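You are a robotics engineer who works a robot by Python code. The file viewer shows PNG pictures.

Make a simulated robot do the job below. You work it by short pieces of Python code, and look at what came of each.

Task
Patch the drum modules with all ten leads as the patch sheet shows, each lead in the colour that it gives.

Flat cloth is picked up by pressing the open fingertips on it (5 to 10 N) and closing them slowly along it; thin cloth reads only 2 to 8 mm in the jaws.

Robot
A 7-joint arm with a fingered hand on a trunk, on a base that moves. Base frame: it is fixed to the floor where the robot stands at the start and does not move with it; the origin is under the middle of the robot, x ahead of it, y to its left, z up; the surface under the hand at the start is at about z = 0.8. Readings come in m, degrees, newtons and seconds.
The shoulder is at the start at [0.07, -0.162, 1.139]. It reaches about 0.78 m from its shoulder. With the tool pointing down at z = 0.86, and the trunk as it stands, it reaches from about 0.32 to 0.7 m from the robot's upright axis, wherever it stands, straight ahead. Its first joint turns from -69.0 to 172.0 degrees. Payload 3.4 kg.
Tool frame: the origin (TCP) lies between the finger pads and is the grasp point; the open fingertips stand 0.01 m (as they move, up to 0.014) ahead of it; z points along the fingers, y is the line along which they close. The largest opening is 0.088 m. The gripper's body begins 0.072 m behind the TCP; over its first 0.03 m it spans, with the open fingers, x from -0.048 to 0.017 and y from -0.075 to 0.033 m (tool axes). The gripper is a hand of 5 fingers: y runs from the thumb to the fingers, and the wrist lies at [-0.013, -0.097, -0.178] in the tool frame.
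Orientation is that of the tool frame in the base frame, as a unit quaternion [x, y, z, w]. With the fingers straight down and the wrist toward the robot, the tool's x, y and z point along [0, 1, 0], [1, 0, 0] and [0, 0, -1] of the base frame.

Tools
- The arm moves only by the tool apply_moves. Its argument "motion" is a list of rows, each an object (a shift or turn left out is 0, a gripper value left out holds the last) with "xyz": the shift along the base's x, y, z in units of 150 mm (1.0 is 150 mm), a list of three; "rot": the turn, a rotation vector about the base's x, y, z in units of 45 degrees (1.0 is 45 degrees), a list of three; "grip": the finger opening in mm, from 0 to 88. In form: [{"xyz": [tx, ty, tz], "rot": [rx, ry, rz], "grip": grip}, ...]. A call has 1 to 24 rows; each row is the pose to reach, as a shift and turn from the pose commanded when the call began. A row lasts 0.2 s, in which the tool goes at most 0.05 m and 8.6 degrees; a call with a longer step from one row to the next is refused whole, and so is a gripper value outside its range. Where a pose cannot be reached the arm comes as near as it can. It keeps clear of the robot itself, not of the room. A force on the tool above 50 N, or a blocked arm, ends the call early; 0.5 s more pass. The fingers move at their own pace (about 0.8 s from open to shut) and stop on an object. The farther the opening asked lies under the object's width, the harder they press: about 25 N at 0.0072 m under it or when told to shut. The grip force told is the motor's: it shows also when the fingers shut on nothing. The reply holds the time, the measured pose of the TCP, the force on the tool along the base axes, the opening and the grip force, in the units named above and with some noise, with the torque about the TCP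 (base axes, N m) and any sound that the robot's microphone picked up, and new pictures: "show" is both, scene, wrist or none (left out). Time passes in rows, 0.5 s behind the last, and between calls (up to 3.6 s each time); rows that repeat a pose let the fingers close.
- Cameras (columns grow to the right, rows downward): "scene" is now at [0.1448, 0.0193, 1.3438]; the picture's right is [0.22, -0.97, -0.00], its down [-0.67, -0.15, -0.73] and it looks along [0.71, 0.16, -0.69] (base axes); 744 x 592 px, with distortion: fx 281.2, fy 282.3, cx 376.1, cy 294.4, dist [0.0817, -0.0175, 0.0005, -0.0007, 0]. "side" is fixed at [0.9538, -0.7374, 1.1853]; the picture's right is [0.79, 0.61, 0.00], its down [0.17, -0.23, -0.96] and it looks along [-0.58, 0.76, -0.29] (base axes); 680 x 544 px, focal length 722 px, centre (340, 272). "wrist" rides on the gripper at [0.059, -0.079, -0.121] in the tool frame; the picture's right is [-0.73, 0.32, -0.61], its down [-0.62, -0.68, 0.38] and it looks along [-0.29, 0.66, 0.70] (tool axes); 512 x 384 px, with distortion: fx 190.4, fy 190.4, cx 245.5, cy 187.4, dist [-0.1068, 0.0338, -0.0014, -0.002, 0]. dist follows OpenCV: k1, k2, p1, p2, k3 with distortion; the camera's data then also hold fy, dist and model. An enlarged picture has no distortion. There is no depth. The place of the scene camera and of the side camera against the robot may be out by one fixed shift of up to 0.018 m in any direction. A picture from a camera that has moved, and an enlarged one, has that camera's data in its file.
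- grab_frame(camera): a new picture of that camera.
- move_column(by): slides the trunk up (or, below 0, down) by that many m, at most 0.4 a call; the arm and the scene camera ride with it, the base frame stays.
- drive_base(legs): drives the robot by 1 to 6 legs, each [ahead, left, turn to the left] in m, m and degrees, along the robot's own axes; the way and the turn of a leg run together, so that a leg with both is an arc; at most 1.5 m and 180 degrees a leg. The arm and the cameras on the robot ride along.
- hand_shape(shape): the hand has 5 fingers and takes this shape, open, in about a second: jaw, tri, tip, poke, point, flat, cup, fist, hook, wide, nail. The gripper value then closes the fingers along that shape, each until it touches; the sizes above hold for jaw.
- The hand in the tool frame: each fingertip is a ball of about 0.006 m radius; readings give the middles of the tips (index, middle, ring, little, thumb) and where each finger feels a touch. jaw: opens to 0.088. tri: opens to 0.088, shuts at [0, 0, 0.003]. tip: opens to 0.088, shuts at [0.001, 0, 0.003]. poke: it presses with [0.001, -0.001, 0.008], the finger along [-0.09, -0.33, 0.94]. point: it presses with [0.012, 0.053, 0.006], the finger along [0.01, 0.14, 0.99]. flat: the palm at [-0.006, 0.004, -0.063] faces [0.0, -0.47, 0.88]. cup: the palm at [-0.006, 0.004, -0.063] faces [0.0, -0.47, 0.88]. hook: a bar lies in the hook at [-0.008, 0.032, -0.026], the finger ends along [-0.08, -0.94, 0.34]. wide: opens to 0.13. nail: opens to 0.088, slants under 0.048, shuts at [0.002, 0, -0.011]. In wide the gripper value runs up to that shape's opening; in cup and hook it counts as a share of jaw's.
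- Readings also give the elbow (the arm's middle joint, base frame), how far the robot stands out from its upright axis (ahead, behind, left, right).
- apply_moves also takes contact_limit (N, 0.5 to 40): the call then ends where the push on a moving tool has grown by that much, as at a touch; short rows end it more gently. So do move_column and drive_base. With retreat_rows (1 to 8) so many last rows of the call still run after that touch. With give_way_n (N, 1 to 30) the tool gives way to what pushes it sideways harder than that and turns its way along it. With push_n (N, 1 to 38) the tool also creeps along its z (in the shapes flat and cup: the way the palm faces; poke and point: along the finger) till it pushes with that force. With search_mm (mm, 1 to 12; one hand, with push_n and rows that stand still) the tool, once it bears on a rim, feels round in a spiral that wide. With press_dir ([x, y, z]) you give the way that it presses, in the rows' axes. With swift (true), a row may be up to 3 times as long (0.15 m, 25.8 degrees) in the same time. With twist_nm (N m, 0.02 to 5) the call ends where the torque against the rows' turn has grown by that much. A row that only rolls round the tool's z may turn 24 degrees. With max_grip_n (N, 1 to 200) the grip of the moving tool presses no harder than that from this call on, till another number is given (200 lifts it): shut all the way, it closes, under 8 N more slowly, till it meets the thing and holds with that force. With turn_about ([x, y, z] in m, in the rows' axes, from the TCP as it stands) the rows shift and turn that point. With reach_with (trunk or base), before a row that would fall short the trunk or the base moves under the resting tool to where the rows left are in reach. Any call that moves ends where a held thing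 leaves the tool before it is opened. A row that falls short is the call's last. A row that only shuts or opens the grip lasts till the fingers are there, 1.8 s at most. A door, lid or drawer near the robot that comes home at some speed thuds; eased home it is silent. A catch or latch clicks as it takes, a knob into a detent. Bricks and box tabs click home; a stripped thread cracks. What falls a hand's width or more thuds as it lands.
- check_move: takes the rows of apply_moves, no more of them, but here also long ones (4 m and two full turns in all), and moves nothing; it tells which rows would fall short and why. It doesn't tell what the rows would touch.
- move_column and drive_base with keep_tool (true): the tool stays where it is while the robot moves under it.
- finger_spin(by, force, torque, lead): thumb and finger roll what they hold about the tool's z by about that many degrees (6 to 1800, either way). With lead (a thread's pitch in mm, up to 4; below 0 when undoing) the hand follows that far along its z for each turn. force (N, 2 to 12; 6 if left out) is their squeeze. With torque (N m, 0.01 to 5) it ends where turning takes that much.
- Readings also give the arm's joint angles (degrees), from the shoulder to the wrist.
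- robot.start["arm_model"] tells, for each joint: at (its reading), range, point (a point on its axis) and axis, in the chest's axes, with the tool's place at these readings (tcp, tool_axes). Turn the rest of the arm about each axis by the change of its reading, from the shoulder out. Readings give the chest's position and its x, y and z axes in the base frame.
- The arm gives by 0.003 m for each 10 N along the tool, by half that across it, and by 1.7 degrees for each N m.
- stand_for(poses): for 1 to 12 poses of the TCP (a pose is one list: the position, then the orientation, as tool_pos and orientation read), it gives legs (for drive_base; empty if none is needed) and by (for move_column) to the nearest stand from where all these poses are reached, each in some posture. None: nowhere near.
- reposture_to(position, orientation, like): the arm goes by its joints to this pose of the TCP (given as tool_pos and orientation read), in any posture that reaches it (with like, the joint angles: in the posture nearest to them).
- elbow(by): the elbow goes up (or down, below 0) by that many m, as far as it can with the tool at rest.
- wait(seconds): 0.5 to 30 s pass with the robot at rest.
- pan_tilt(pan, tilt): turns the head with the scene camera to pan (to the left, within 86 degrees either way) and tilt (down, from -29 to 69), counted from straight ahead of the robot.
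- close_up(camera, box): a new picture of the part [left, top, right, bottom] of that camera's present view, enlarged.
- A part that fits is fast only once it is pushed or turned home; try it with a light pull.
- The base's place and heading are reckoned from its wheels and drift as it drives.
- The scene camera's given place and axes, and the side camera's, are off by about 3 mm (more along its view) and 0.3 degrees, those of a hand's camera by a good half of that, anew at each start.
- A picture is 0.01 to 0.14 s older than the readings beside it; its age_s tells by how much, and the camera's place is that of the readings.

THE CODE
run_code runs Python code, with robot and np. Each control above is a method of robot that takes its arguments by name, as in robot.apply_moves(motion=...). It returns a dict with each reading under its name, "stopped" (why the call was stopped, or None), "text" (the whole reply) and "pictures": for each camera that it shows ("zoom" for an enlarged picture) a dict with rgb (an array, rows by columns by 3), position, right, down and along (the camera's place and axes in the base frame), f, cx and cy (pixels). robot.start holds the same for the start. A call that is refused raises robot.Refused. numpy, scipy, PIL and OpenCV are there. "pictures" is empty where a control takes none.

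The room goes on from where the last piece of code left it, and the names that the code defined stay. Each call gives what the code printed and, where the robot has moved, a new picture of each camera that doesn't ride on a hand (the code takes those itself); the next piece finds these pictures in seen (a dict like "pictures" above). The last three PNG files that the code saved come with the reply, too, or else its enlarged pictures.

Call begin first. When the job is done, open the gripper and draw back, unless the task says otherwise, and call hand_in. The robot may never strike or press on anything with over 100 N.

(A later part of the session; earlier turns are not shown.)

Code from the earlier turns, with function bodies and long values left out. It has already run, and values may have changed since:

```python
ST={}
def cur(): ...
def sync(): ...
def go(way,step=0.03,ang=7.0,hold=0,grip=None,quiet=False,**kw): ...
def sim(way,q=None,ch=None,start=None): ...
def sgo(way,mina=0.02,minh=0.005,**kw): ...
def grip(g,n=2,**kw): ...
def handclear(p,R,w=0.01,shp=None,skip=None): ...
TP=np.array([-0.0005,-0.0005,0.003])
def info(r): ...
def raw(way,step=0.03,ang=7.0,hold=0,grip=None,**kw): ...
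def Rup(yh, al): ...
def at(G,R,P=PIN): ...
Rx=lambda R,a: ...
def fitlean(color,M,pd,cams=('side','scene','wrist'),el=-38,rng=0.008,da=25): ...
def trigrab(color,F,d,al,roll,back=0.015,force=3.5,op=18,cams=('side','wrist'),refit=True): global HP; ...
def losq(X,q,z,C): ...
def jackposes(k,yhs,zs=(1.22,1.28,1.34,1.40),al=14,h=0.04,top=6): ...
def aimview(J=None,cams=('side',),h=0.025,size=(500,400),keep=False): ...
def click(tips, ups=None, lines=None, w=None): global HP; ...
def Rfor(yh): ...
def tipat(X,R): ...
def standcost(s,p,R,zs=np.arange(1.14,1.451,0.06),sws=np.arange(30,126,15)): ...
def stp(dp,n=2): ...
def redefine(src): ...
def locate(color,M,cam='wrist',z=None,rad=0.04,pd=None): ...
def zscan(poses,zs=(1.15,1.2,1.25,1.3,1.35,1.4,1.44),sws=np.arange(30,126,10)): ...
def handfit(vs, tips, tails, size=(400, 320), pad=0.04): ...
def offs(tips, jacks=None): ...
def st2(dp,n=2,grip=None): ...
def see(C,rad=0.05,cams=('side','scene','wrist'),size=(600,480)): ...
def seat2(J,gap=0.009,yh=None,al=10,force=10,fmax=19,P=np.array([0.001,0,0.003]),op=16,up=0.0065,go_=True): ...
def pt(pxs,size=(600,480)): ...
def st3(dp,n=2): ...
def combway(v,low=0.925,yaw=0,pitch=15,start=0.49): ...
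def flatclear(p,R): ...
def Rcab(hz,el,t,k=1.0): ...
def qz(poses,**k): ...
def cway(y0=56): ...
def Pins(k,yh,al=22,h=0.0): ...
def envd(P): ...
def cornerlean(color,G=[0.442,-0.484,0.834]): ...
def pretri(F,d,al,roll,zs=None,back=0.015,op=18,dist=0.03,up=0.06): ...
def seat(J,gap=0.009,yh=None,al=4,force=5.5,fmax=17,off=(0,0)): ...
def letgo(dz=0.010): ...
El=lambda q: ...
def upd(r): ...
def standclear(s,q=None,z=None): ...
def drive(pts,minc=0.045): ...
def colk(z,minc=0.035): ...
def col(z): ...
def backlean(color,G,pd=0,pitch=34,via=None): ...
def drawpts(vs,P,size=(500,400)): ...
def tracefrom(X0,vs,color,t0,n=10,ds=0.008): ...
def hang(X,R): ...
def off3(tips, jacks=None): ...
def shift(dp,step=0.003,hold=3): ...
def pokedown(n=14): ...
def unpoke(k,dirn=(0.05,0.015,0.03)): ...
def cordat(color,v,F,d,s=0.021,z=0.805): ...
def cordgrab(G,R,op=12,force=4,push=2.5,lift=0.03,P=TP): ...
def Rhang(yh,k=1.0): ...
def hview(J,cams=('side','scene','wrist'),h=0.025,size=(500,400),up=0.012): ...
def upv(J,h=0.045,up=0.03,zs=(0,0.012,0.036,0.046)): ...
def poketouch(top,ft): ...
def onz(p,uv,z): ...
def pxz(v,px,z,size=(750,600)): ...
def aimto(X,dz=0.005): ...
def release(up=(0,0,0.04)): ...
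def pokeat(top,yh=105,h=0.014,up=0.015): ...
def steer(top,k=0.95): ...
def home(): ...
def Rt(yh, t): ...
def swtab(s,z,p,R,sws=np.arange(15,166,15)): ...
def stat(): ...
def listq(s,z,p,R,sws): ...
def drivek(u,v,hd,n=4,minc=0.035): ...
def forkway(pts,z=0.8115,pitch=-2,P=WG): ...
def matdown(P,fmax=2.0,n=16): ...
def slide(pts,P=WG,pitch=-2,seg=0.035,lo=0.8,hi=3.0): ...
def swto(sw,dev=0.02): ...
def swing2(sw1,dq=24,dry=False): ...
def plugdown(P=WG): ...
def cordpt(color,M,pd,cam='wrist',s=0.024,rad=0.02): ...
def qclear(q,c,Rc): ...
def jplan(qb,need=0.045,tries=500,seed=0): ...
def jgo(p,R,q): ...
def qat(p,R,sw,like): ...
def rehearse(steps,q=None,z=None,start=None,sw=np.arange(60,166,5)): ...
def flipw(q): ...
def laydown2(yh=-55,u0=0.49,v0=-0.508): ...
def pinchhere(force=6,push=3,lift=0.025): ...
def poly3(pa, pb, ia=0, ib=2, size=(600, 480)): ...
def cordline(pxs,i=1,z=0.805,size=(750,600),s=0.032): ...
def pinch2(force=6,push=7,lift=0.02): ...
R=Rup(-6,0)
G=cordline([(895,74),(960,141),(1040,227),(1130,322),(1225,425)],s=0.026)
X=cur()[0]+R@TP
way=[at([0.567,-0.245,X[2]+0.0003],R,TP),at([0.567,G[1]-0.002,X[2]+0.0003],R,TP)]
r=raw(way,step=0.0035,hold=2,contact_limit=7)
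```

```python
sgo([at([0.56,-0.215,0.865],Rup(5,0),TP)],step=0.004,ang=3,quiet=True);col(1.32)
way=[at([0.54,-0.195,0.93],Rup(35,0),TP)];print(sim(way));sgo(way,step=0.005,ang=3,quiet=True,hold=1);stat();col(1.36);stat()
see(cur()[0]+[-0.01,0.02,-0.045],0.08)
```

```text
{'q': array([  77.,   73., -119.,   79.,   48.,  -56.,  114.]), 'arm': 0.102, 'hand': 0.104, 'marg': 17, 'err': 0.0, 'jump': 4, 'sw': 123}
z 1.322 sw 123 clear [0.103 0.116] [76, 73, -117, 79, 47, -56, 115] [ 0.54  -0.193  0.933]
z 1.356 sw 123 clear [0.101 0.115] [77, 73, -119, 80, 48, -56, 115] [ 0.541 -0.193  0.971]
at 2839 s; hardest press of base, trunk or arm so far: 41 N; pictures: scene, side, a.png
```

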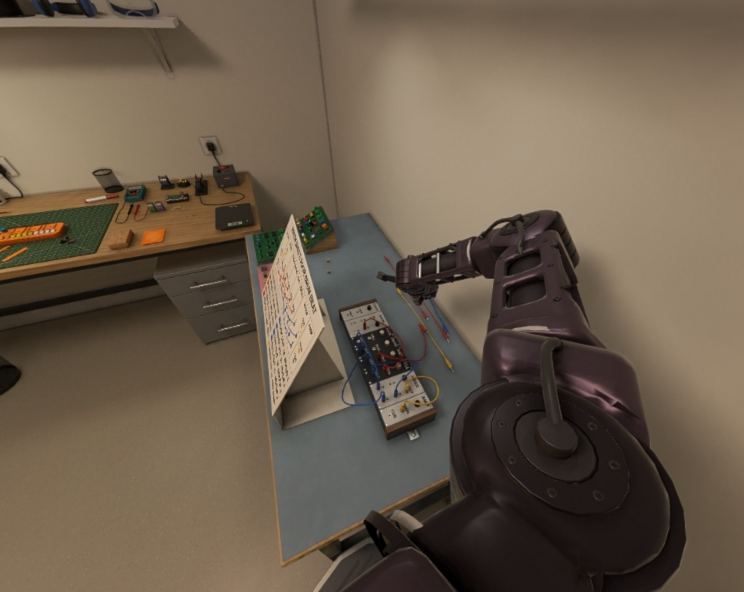

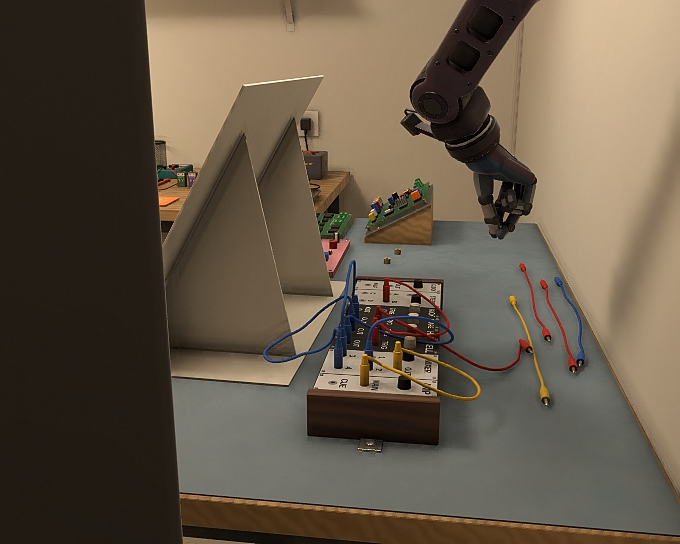

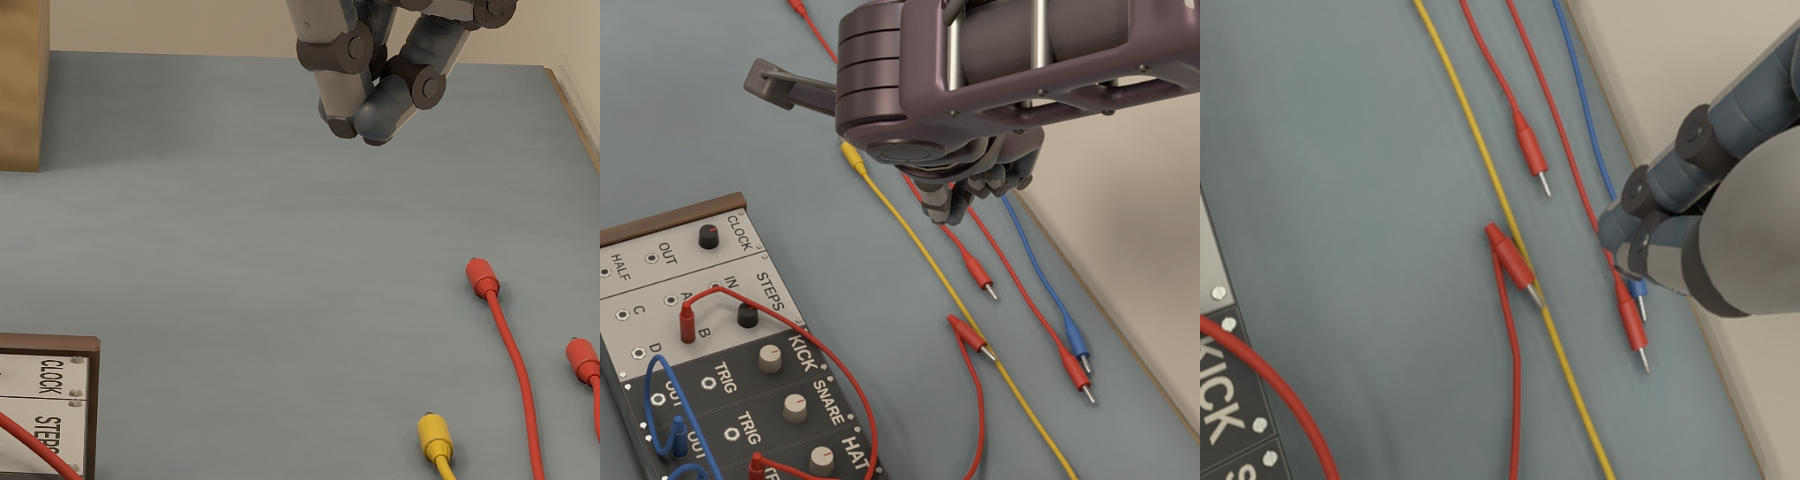

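```python
grip(14,2);see([0.55,-0.24,0.82],0.085)
```

```text
at 2843 s; hardest press of base, trunk or arm so far: 41 N; pictures: scene, side, a.png
```

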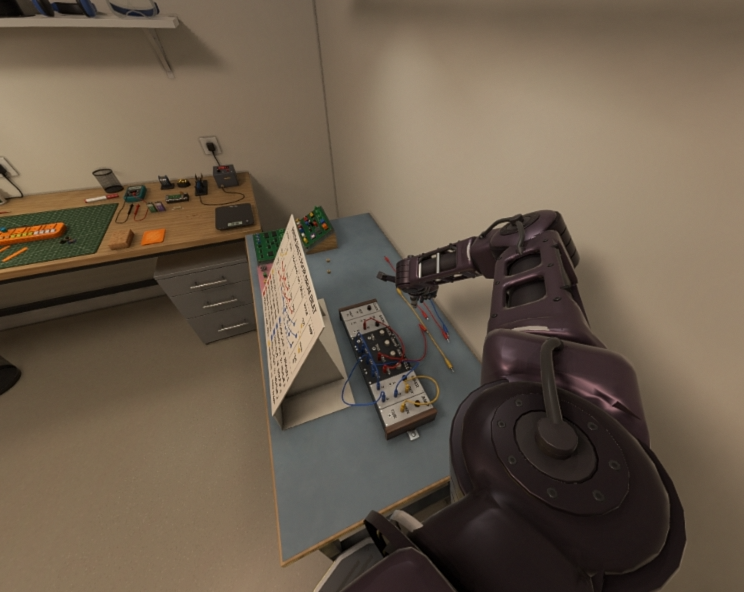

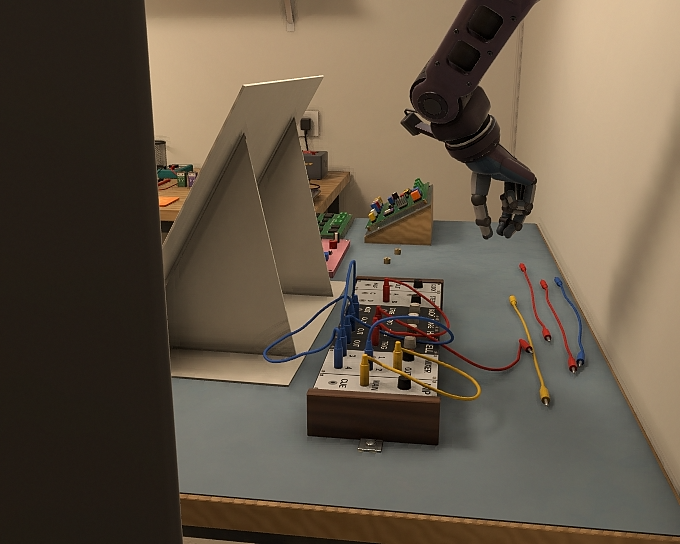

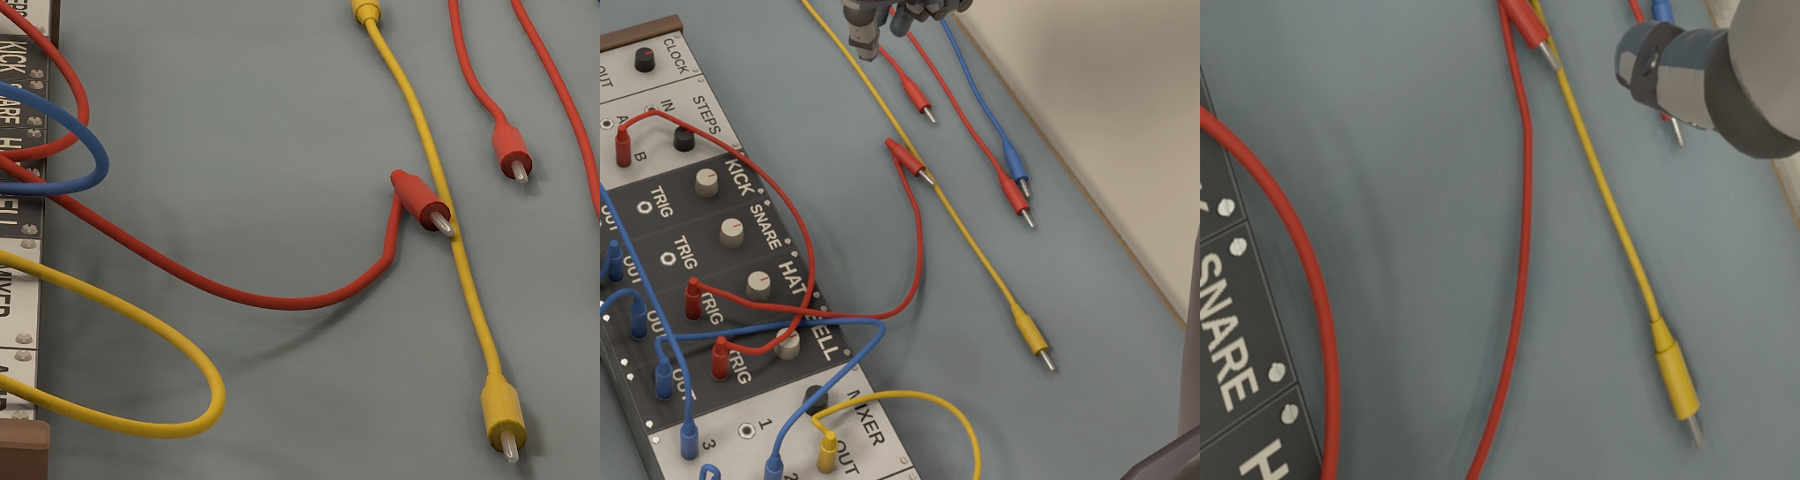

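```python
sd=[(400,185),(397,215),(388,260),(355,287),(320,301),(285,304),(240,297),(200,282),(150,256),(100,226),(55,198)]
C3=poly3([(893,152),(905,182),(917,212),(920,245),(918,275),(908,300),(888,314),(860,318)],sd,1,0)
print(np.r_[0,np.cumsum(np.linalg.norm(np.diff(C3,axis=0),axis=1))].round(3));print(pt([(397,174),(888,142),None]))
C4=poly3([(1510,40),(1527,125),(1525,200),(1520,290),(1505,380),(1478,470)],sd,2,0)
```

```text
[ 0.5863 -0.164   0.8054] [0. 0.]
[ 0.5826 -0.1888  0.8037] [0. 0.]
[ 0.5782 -0.2139  0.8038] [0.1 0.1]
[ 0.5667 -0.2388  0.8056] [0. 0.]
[ 0.5526 -0.2609  0.81  ] [0. 0.]
[ 0.5346 -0.279   0.8177] [0. 0.]
[ 0.5138 -0.2892  0.8292] [0. 0.]
[ 0.4918 -0.2925  0.8425] [0. 0.]
[0.    0.025 0.051 0.078 0.105 0.131 0.157 0.183]
(array([ 0.5855, -0.1577,  0.8097]), array([0.4, 0.4]))
[ 0.5834 -0.1828  0.8016] [0. 0.]
[ 0.5767 -0.2151  0.8029] [0.1 0.1]
[ 0.5647 -0.2384  0.8044] [0. 0.]
[ 0.5492 -0.2623  0.81  ] [0. 0.]
[ 0.5313 -0.2799  0.8185] [0. 0.]
[ 0.5113 -0.2905  0.831 ] [0.1 0.1]
at 2843 s; hardest press of base, trunk or arm so far: 41 N; pictures: none, as the robot has not moved
```

```python
Gr=np.array([0.538,-0.275]);R=Rup(-22,0)
way=[at([0.55,-0.25,0.94],Rup(0,0),TP),at([0.545,-0.275,0.88],R,TP),at([*Gr,0.84],R,TP),at([*Gr,0.814],R,TP)]
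print(sim(way),handclear(*way[-1],0.016,'tri'))
sgo(way[:3],step=0.01,ang=4,grip=16,hold=1,quiet=True);sgo(way[3:],step=0.004,minh=-0.003,contact_limit=3,hold=1);stat()
see([*Gr,0.817],0.04,cams=('side','wrist'),size=(750,600))
```

```text
{'q': array([  48.,   44., -112.,   32.,   85.,  -62.,  140.]), 'arm': 0.094, 'hand': 0.034, 'marg': 11, 'err': 0.0, 'jump': 14, 'sw': 137} [(5.0, 'mat', [0, -14, 3]), (26.3, 'case', [3, -26, -41]), (40.9, 'knob', [-12, -30, -100])]
t=2849 tcp [ 0.5381 -0.2746  0.817 ] F [-1.2 -0.1  0.2] w 0.0152 g 0.2 elb [ 0.432 -0.43   1.191] q [47, 44, -108, 33, 82, -63, 141] 
z 1.358 sw 134 clear [0.094 0.034] [47, 44, -108, 33, 82, -63, 141] [ 0.538 -0.275  0.817]
at 2849 s; hardest press of base, trunk or arm so far: 41 N; pictures: scene, side, a.png
```

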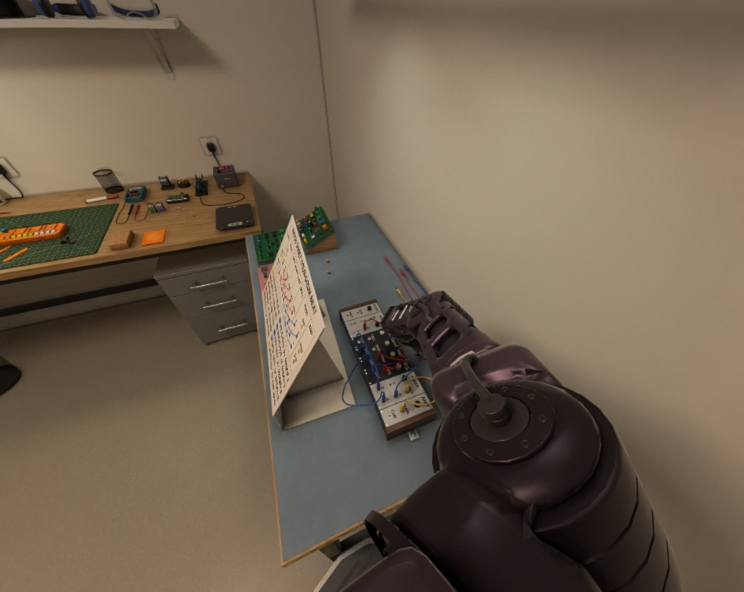

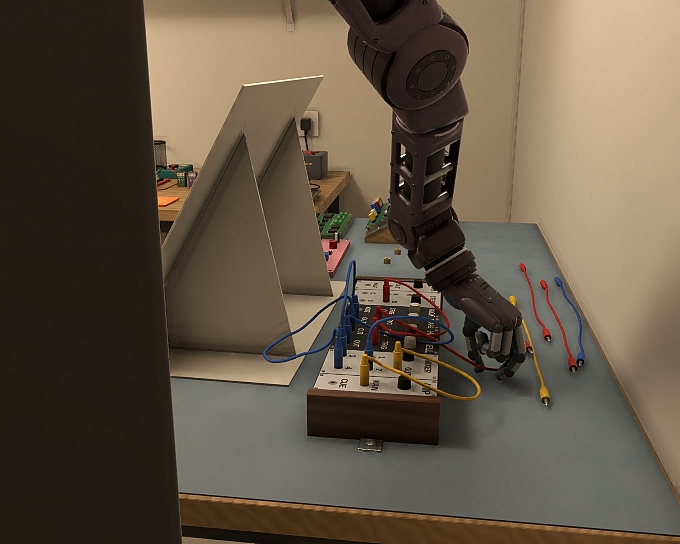

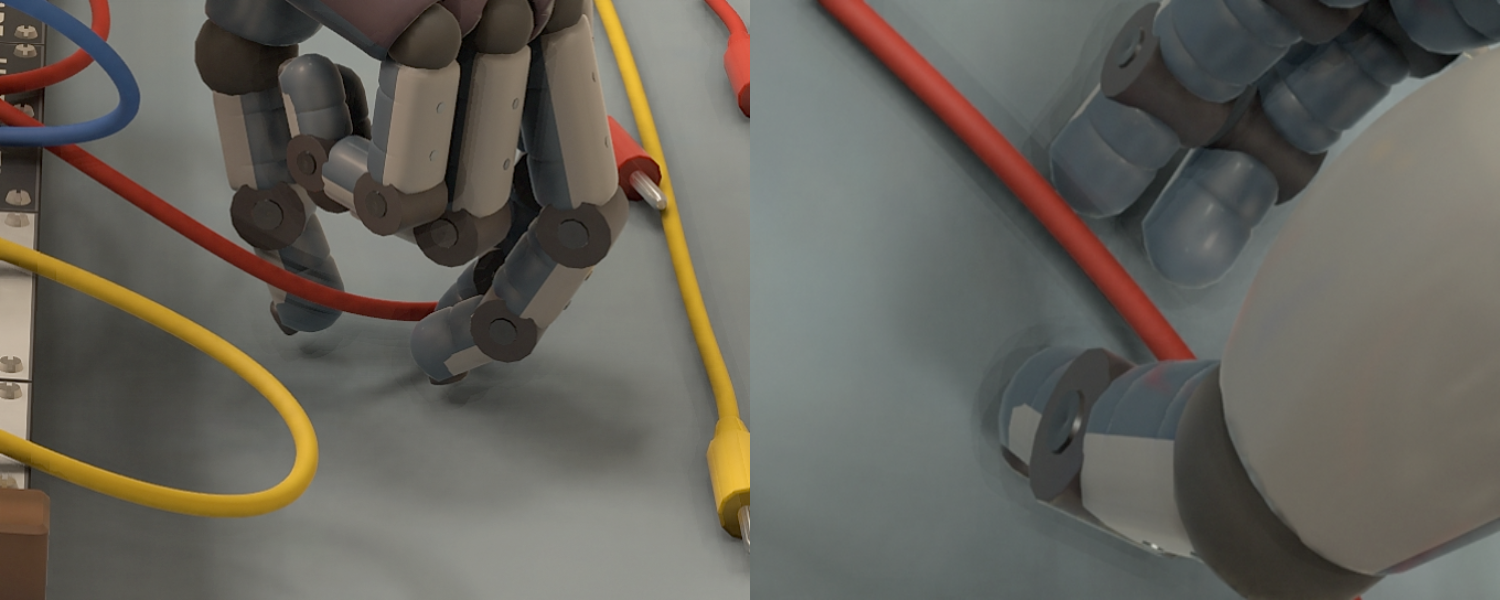

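```python
r=raw([at([0.5305,-0.283,0.8122],R,TP)],step=0.002,hold=1,contact_limit=4);info(r)
r=grip(0,7,max_grip_n=3);info(r)
p,_=ST['cmd'];r=raw([(p+[0.003,0.004,0.02],R)],step=0.004,hold=1);info(r)
see(cur()[0]+[0,0,0.0],0.04,cams=('side','wrist'),size=(750,600))
```

```text
w 0.0152 g 0.1 F [ 0.  -0.5 -0.3] tips [[6.6, 13.0, 3.8], [-7.2, 13.9, 2.6], [0.3, -14.3, 2.1]] touch [None, None, None]  
w 0.0002 g 3.1 F [-0.6  0.3 -0.7] tips [[8.5, 2.3, 2.7], [-8.4, -1.1, 3.7], [-0.8, -5.9, 4.0]] touch [None, None, None]  
w 0.0002 g 3.3 F [ 0.5  0.6 -0.4] tips [[8.5, 2.3, 2.7], [-8.4, -1.1, 3.7], [-0.8, -5.9, 4.0]] touch [None, None, None]
at 2854 s; hardest press of base, trunk or arm so far: 41 N; pictures: scene, side, a.png
```

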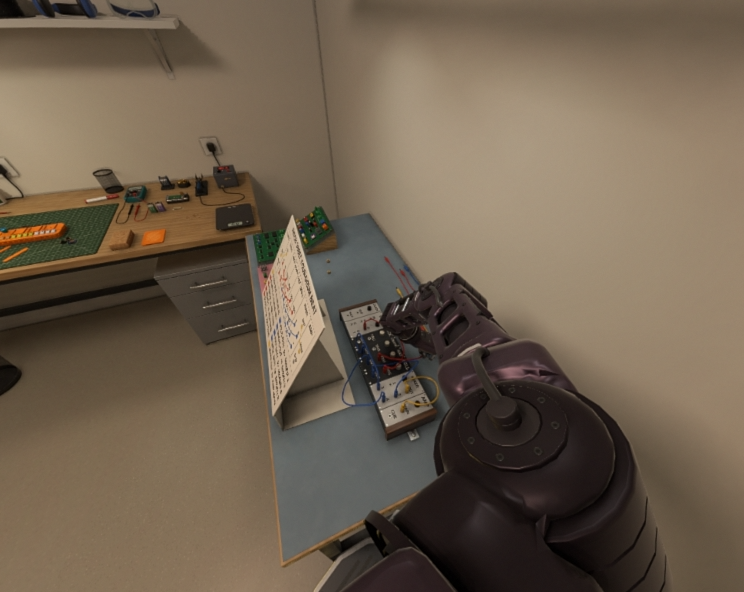

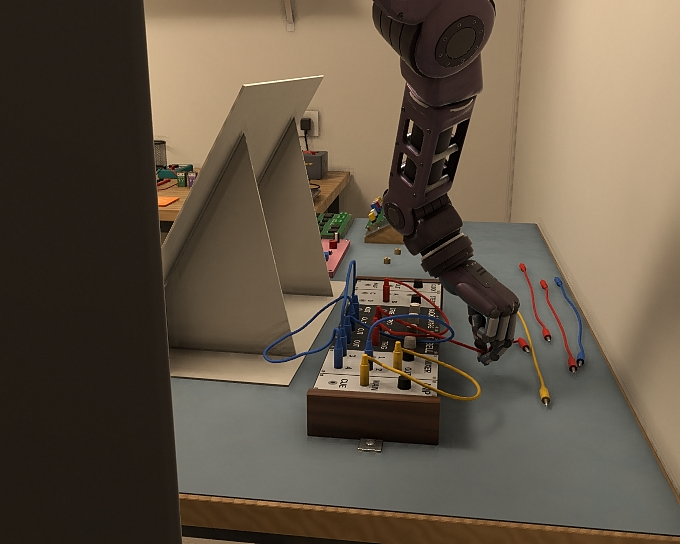

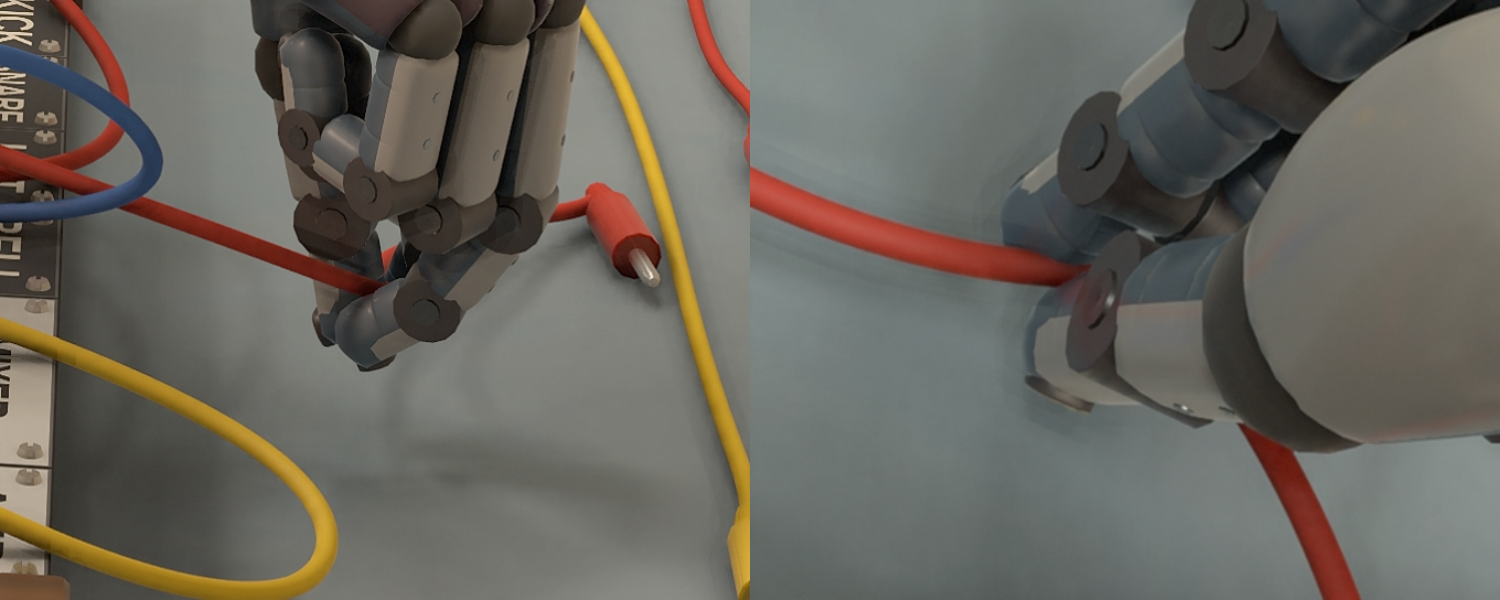

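```python
r=grip(0,3,max_grip_n=1);info(r)
way=[at([0.555,-0.24,0.88],Rup(-20,0),TP),at([0.572,-0.20,0.93],Rup(-15,0),TP)];print(sim(way))
r=go(way,step=0.004,ang=3,hold=1,contact_limit=3);info(r);stat()
see(cur()[0]+[0,0.01,-0.04],0.075,cams=('side','wrist'),size=(750,600))
```

```text
w 0.0002 g 0.9 F [-0.   0.5  0. ] tips [[9.2, 1.5, 2.2], [-6.2, -0.8, 3.7], [0.4, -7.1, 4.6]] touch [None, None, None]  
{'q': array([  64.,   53., -113.,   37.,   81.,  -70.,  126.]), 'arm': 0.128, 'hand': 0.06, 'marg': 11, 'err': 0.0, 'jump': 4, 'sw': 129}
!! clock: 2860.4
tool_pos: [0.5703, 0.0765, 0.8873]
orientation: [0.626, 0.78, -0.001, 0.004]
force: [-2.2, -2.1, 0.0]
wrist_torque: [-0.01, -0.03, -0.04]
grip_width: 0.0002
grasp_force: 0.5
shape: tri
fingertips: [[0.0092, 0.0015, 0.0022], [-0.0075, -0.0019, 0.0045], [-0.0213, -0.0061, -0.0489], [-0.0312, -0.0058, -0.0541], [-0.0009, -0.007, 0.0039]]
joint angles: [58.9, 52.6, -111.4, 42.6, 79.7, -69.1, 136.8]
elbow: [0.5783, -0.1227, 1.2385]
joints allow a turn about the tool's z of: [10.0, -110.0]
trunk travel left (down, up): [-0.843, 0.097]
robot x, y, heading: [0.5646, -0.5819, 146.2]
stands out: [0.493, 0.261, 0.261, 0.588]
chest position: [0.5665, -0.5806, 1.3557]
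chest axes: [[-0.8304, 0.5572, -0.0007], [-0.5572, -0.8304, 0.002], [0.0005, 0.0021, 1.0]]
head pan, tilt: [-46.1, 45.0]
hardest press of base, trunk or arm so far: 41 N
stops so far: 5
stopped in row 22: the force on the tool changed by as much as was asked; the commanded pose now lies on the row's line, as far along as the tool got
w 0.0002 g 0.5 F [-3.  -0.6 -0. ] tips [[9.2, 1.5, 2.2], [-7.5, -1.9, 4.5], [-0.9, -7.0, 3.9]] touch [None, None, None]  stopped in row 22: the force on the tool changed by as much as was asked; the commanded pose now lies on the row's line, as far along as the tool got
z 1.358 sw 130 clear [0.163 0.102] [59, 53, -111, 43, 80, -69, 137] [ 0.557 -0.235  0.891]
at 2861 s; hardest press of base, trunk or arm so far: 41 N; pictures: scene, side, a.png
```

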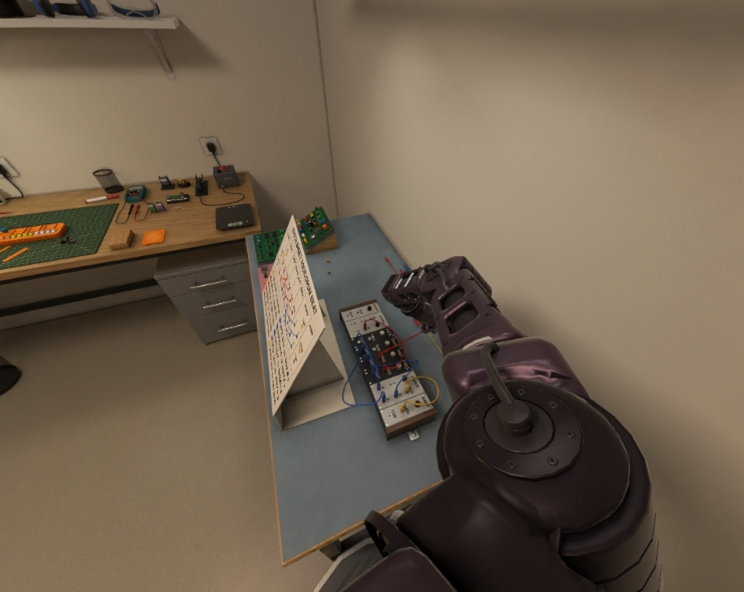

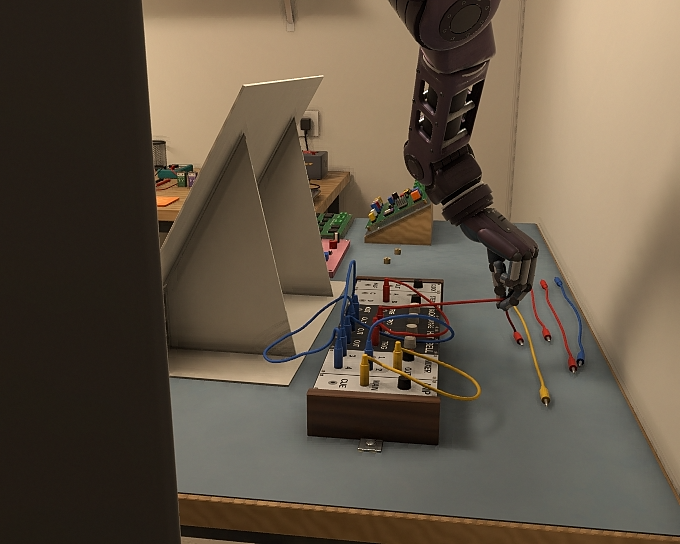

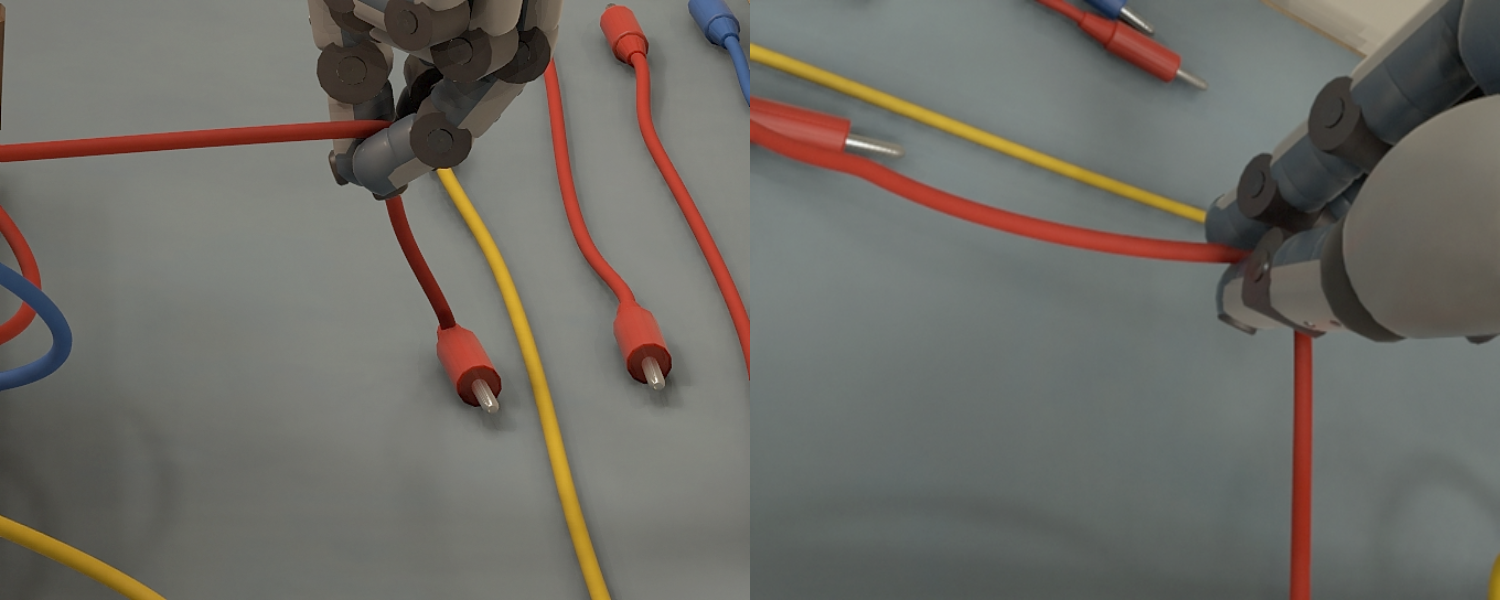

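```python
sync();way=[at([0.545,-0.235,0.90],Rup(-18,0),TP),at([0.522,-0.215,0.955],Rup(-14,0),TP),at([0.508,-0.21,0.972],Rup(-12,0),TP)];print(sim(way))
r=sgo(way,step=0.004,ang=3,hold=4,contact_limit=4,max_grip_n=3);info(r);stat()
see([0.53,-0.18,0.88],0.11,cams=('side','scene'),size=(750,600))
```

```text
{'q': array([  77.,   59., -116.,   64.,   73.,  -80.,  141.]), 'arm': 0.101, 'hand': 0.107, 'marg': 1, 'err': 0.0, 'jump': 7, 'sw': 121}
t=2868 tcp [ 0.5089 -0.2083  0.9751] F [-0.7 -0.2 -0.8] w 0.0002 g 3.1 elb [ 0.481 -0.404  1.312] q [79, 59, -121, 65, 75, -78, 142] 
w 0.0002 g 3.1 F [-0.7 -0.2 -0.8] tips [[8.9, 2.4, 3.3], [-7.0, -0.7, 3.9], [0.2, -5.2, 4.4]] touch [None, None, None]  
z 1.360 sw 124 clear [0.101 0.145] [79, 59, -121, 65, 75, -78, 142] [ 0.509 -0.208  0.975]
at 2868 s; hardest press of base, trunk or arm so far: 41 N; pictures: scene, side, a.png
```

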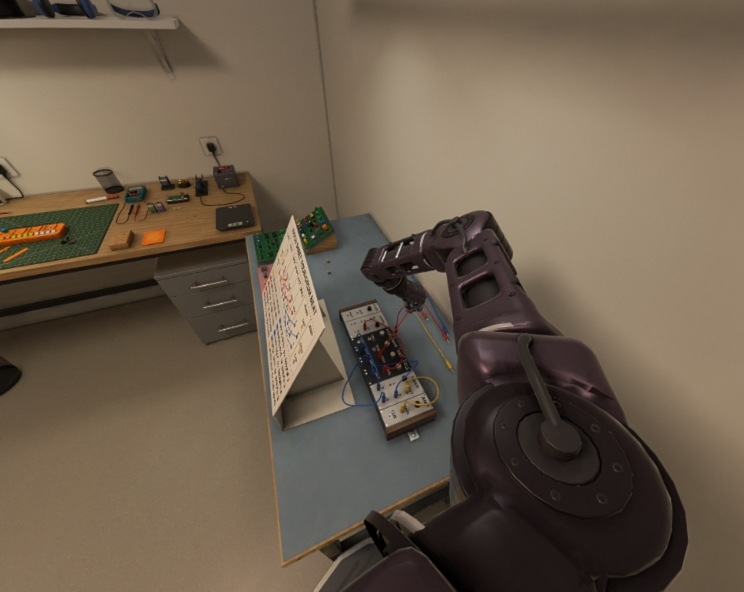

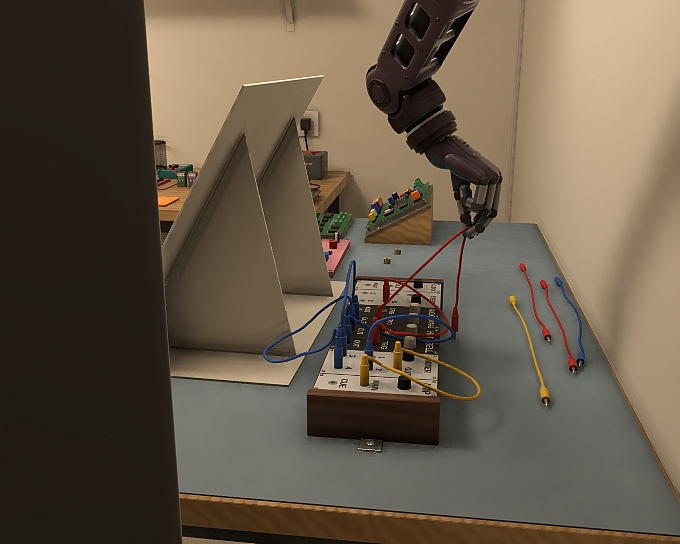

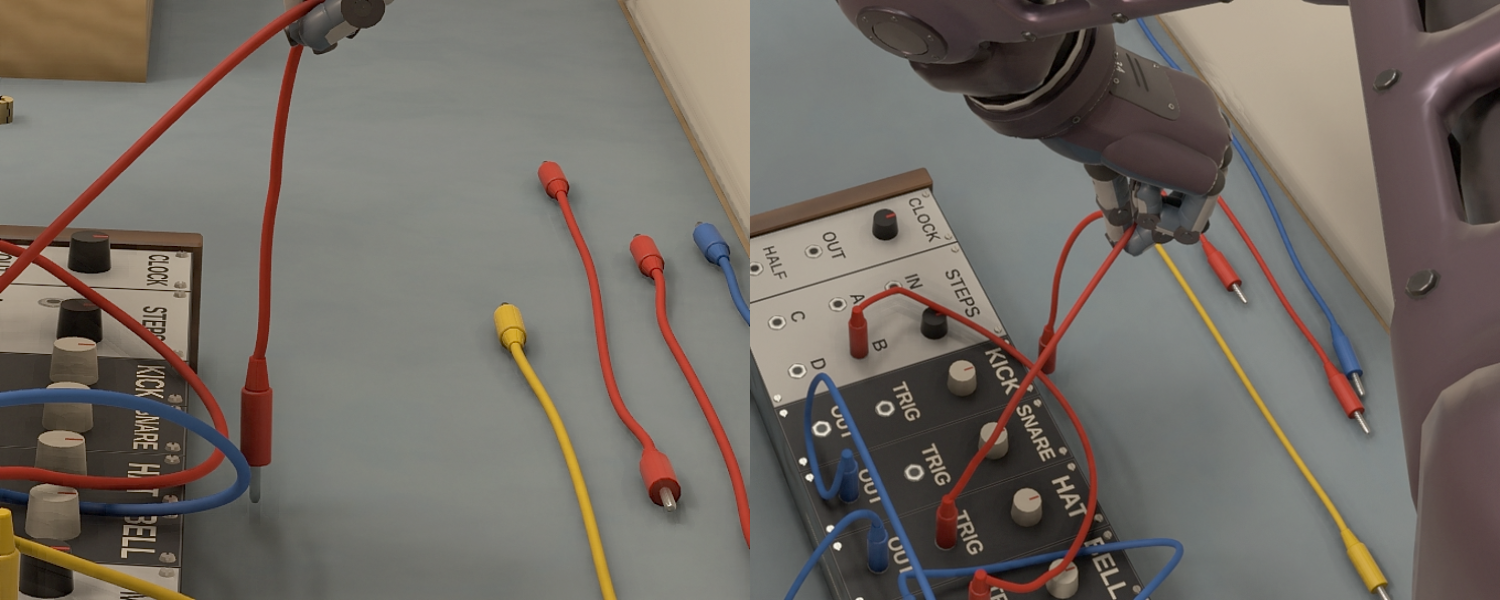

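```python
way=[at([0.521,-0.212,0.962],Rup(-12,0),TP),at([0.536,-0.225,0.945],Rup(-12,0),TP),at([0.545,-0.255,0.92],Rup(-12,0),TP),at([0.545,-0.285,0.885],Rup(-12,0),TP)];print(sim(way))
r=sgo(way,step=0.004,ang=3,hold=2,contact_limit=4);stat()
see([0.535,-0.22,0.84],0.085,cams=('side','wrist'),size=(750,600))
```

```text
{'q': array([  66.,   61., -124.,   69.,   71.,  -65.,  152.]), 'arm': 0.114, 'hand': 0.094, 'marg': 5, 'err': 0.0, 'jump': 4, 'sw': 137}
t=2876 tcp [ 0.5463 -0.2839  0.8871] F [-0.3  0.2 -0.5] w 0.0002 g 3.1 elb [ 0.503 -0.425  1.277] q [64, 62, -121, 70, 70, -66, 152] 
z 1.361 sw 135 clear [0.14  0.096] [64, 62, -121, 70, 70, -66, 152] [ 0.546 -0.284  0.887]
at 2876 s; hardest press of base, trunk or arm so far: 41 N; pictures: scene, side, a.png
```

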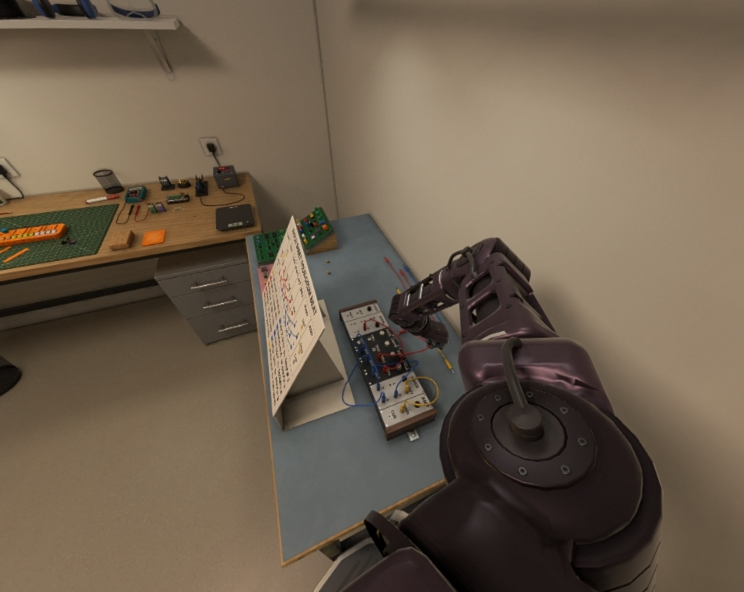

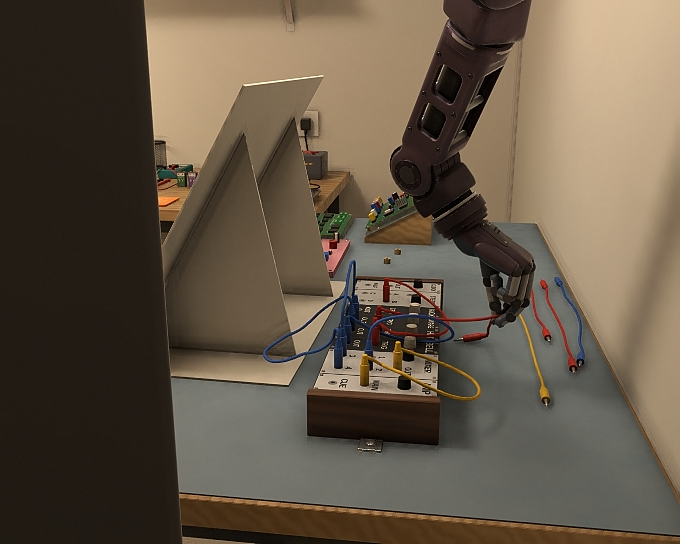

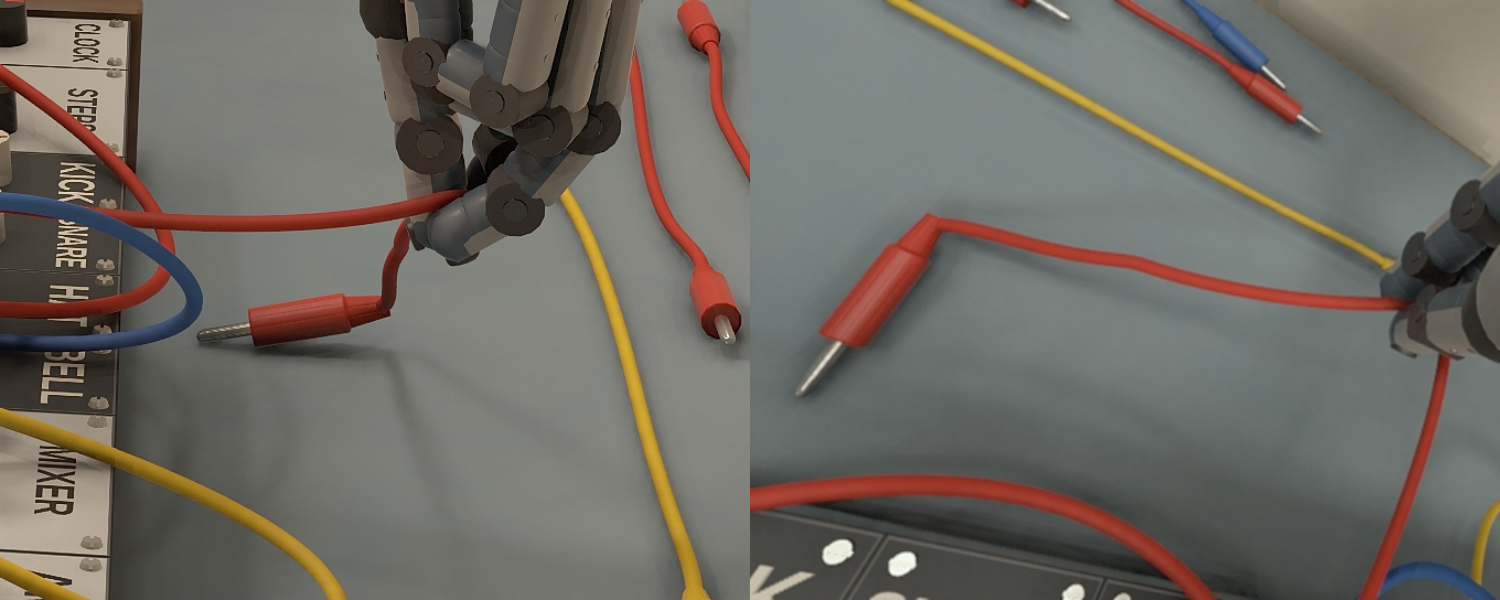

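```python
sgo([at([0.540,-0.30,0.855],Rup(-12,0),TP),at([0.536,-0.305,0.828],Rup(-12,0),TP)],step=0.004,ang=3,hold=1,contact_limit=4,quiet=True,minh=0)
grip(8,3);grip(16,3);p,R=ST['cmd'];r=raw([(p+[0.003,0,0.045],R)],step=0.005,hold=1,contact_limit=3);info(r)
sgo([at([0.555,-0.24,0.89],Rup(0,0),TP)],step=0.01,ang=3,hold=1,quiet=True);colk(1.28);stat()
see([0.545,-0.19,0.81],0.06)
```

```text
w 0.0156 g 0.1 F [-0.2 -0.6 -0.4] tips [[6.5, 12.8, 3.1], [-7.0, 13.6, 3.5], [-0.1, -14.3, 2.1]] touch [None, None, None]  
z 1.286 sw 124 clear [0.111 0.105] [77, 71, -119, 77, 62, -72, 137] [ 0.557 -0.239  0.894]
at 2889 s; hardest press of base, trunk or arm so far: 41 N; pictures: scene, side, a.png
```

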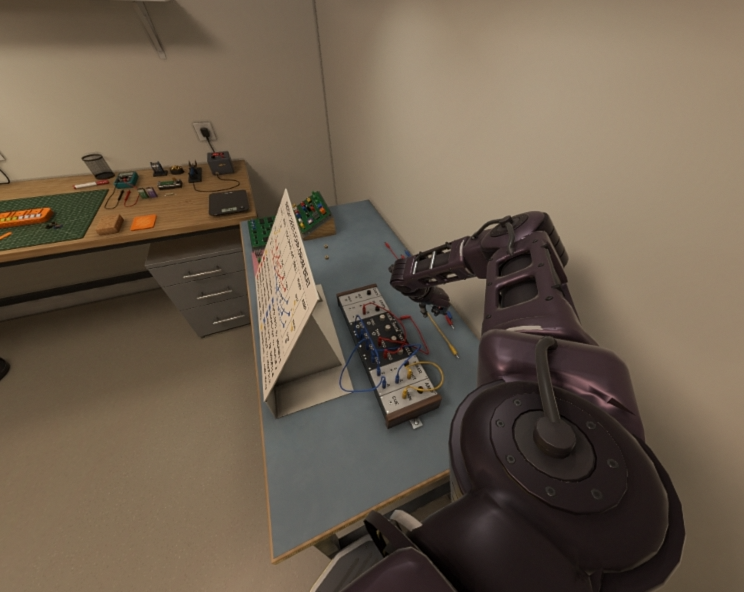

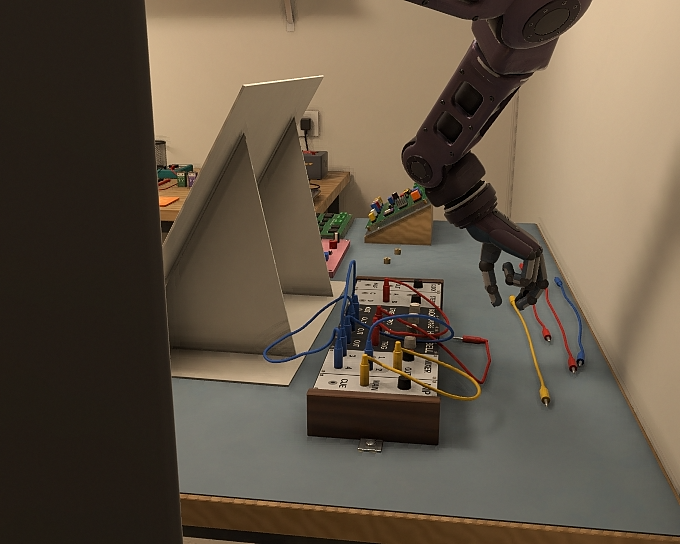

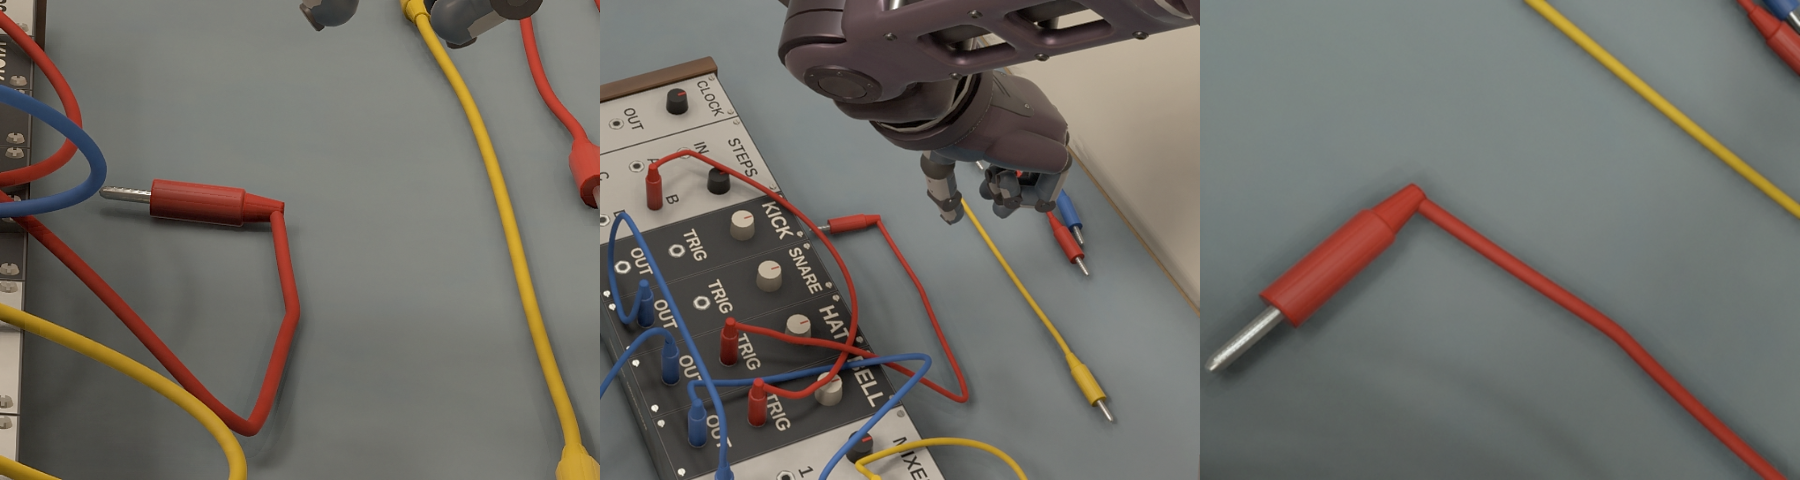

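```python
print(pt([(281,210),(877,217),(1417,192)]))
C3=poly3([(1425,207),(1470,236),(1520,270),(1570,302),(1617,332),(1700,410)],[(277,214),(283,250),(291,312),(280,360),(257,425)],2,0)
print(np.r_[0,np.cumsum(np.linalg.norm(np.diff(C3,axis=0),axis=1))].round(3))
G=cordline([(1415,200),(1470,236),(1520,270),(1570,302),(1617,332)],i=2,size=(600,480),s=0.019)
```

```text
(array([ 0.5403, -0.1666,  0.809 ]), array([0.9, 1.3, 0.8]))
[ 0.5433 -0.1702  0.7919] [0. 0.]
[ 0.5429 -0.183   0.7942] [0. 0.]
[ 0.543  -0.1979  0.7936] [0. 0.]
[ 0.5418 -0.2124  0.7991] [0. 0.]
[ 0.5407 -0.226   0.8042] [0. 0.]
[ 0.5363 -0.256   0.8041] [0. 0.]
[0.    0.013 0.028 0.043 0.058 0.088]
[[0.5391, -0.1681, 0.807], [0.5398, -0.1828, 0.805], [0.5398, -0.197, 0.805], [0.5401, -0.2115, 0.805], [0.5405, -0.2258, 0.805]] [0.    0.015 0.029 0.043 0.058] G [ 0.5398 -0.1871] toward plug 91
at 2889 s; hardest press of base, trunk or arm so far: 41 N; pictures: none, as the robot has not moved
```

```python
R=Rup(2,0);G=np.array([0.540,-0.1855]);way=[at([0.548,G[1],0.85],R,TP),at([*G,0.8155],R,TP)];print(sim(way),handclear(*way[-1],0.012,'tri'))
sgo(way,step=0.006,ang=3,minh=-0.003,contact_limit=4,hold=1,grip=11)
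pinch2(force=6,push=6,lift=0.02)
sgo([at([0.543,-0.19,0.87],Rup(8,0),TP)],step=0.004,ang=3,hold=8,quiet=True);info(ST['r']);stat()
see(cur()[0]+[-0.005,0.012,-0.02],0.05,cams=('side','wrist'),size=(750,600))
```

```text
{'q': array([  60.,   48., -116.,   36.,   76.,  -59.,  121.]), 'arm': 0.095, 'hand': 0.037, 'marg': 12, 'err': 0.0, 'jump': 12, 'sw': 133} [(6.5, 'mat', [0, -12, 3]), (25.5, 'case', [3, -26, -41]), (44.8, 'knob', [-12, -30, -100])]
t=2894 tcp [ 0.5422 -0.1833  0.8199] F [ 0.2 -0.1 -0.2] w 0.0119 g 0.0 elb [ 0.44  -0.404  1.164] q [60, 48, -113, 37, 74, -59, 121] 
touch [ 0.5418 -0.1854  0.8111] True
w 0.0109 g 0.1 F [ 0.4 -0.1  5.6] tips [[7.9, 10.7, 2.5], [-6.7, 10.2, 2.3], [0.3, -10.9, 1.9]] touch [None, None, [2.5, -14.5, 10.2]]  
[ 0.5416 -0.1853  0.8111]
w 0.0002 g 6.0 F [-0.7  1.8  5.2] tips [[7.3, -2.4, 2.1], [-8.0, -0.1, 4.5], [-0.9, -2.8, 3.8]] touch [None, None, None]  
[ 0.5417 -0.1849  0.8108]
w 0.0002 g 5.7 F [ 1.1 -0.8 -0.6] tips [[7.6, 1.4, 3.4], [-7.4, 1.0, 2.9], [-0.5, -0.2, 2.5]] touch [None, None, None]  
w 0.0002 g 6.2 F [0.  0.2 0. ] tips [[7.2, -0.1, 2.6], [-7.4, 1.0, 2.9], [-1.2, -1.2, 2.2]] touch [None, None, None]  
z 1.285 sw 125 clear [0.148 0.082] [70, 62, -114, 62, 63, -66, 127] [ 0.543 -0.19   0.873]
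at 2906 s; hardest press of base, trunk or arm so far: 41 N; pictures: scene, side, a.png
```

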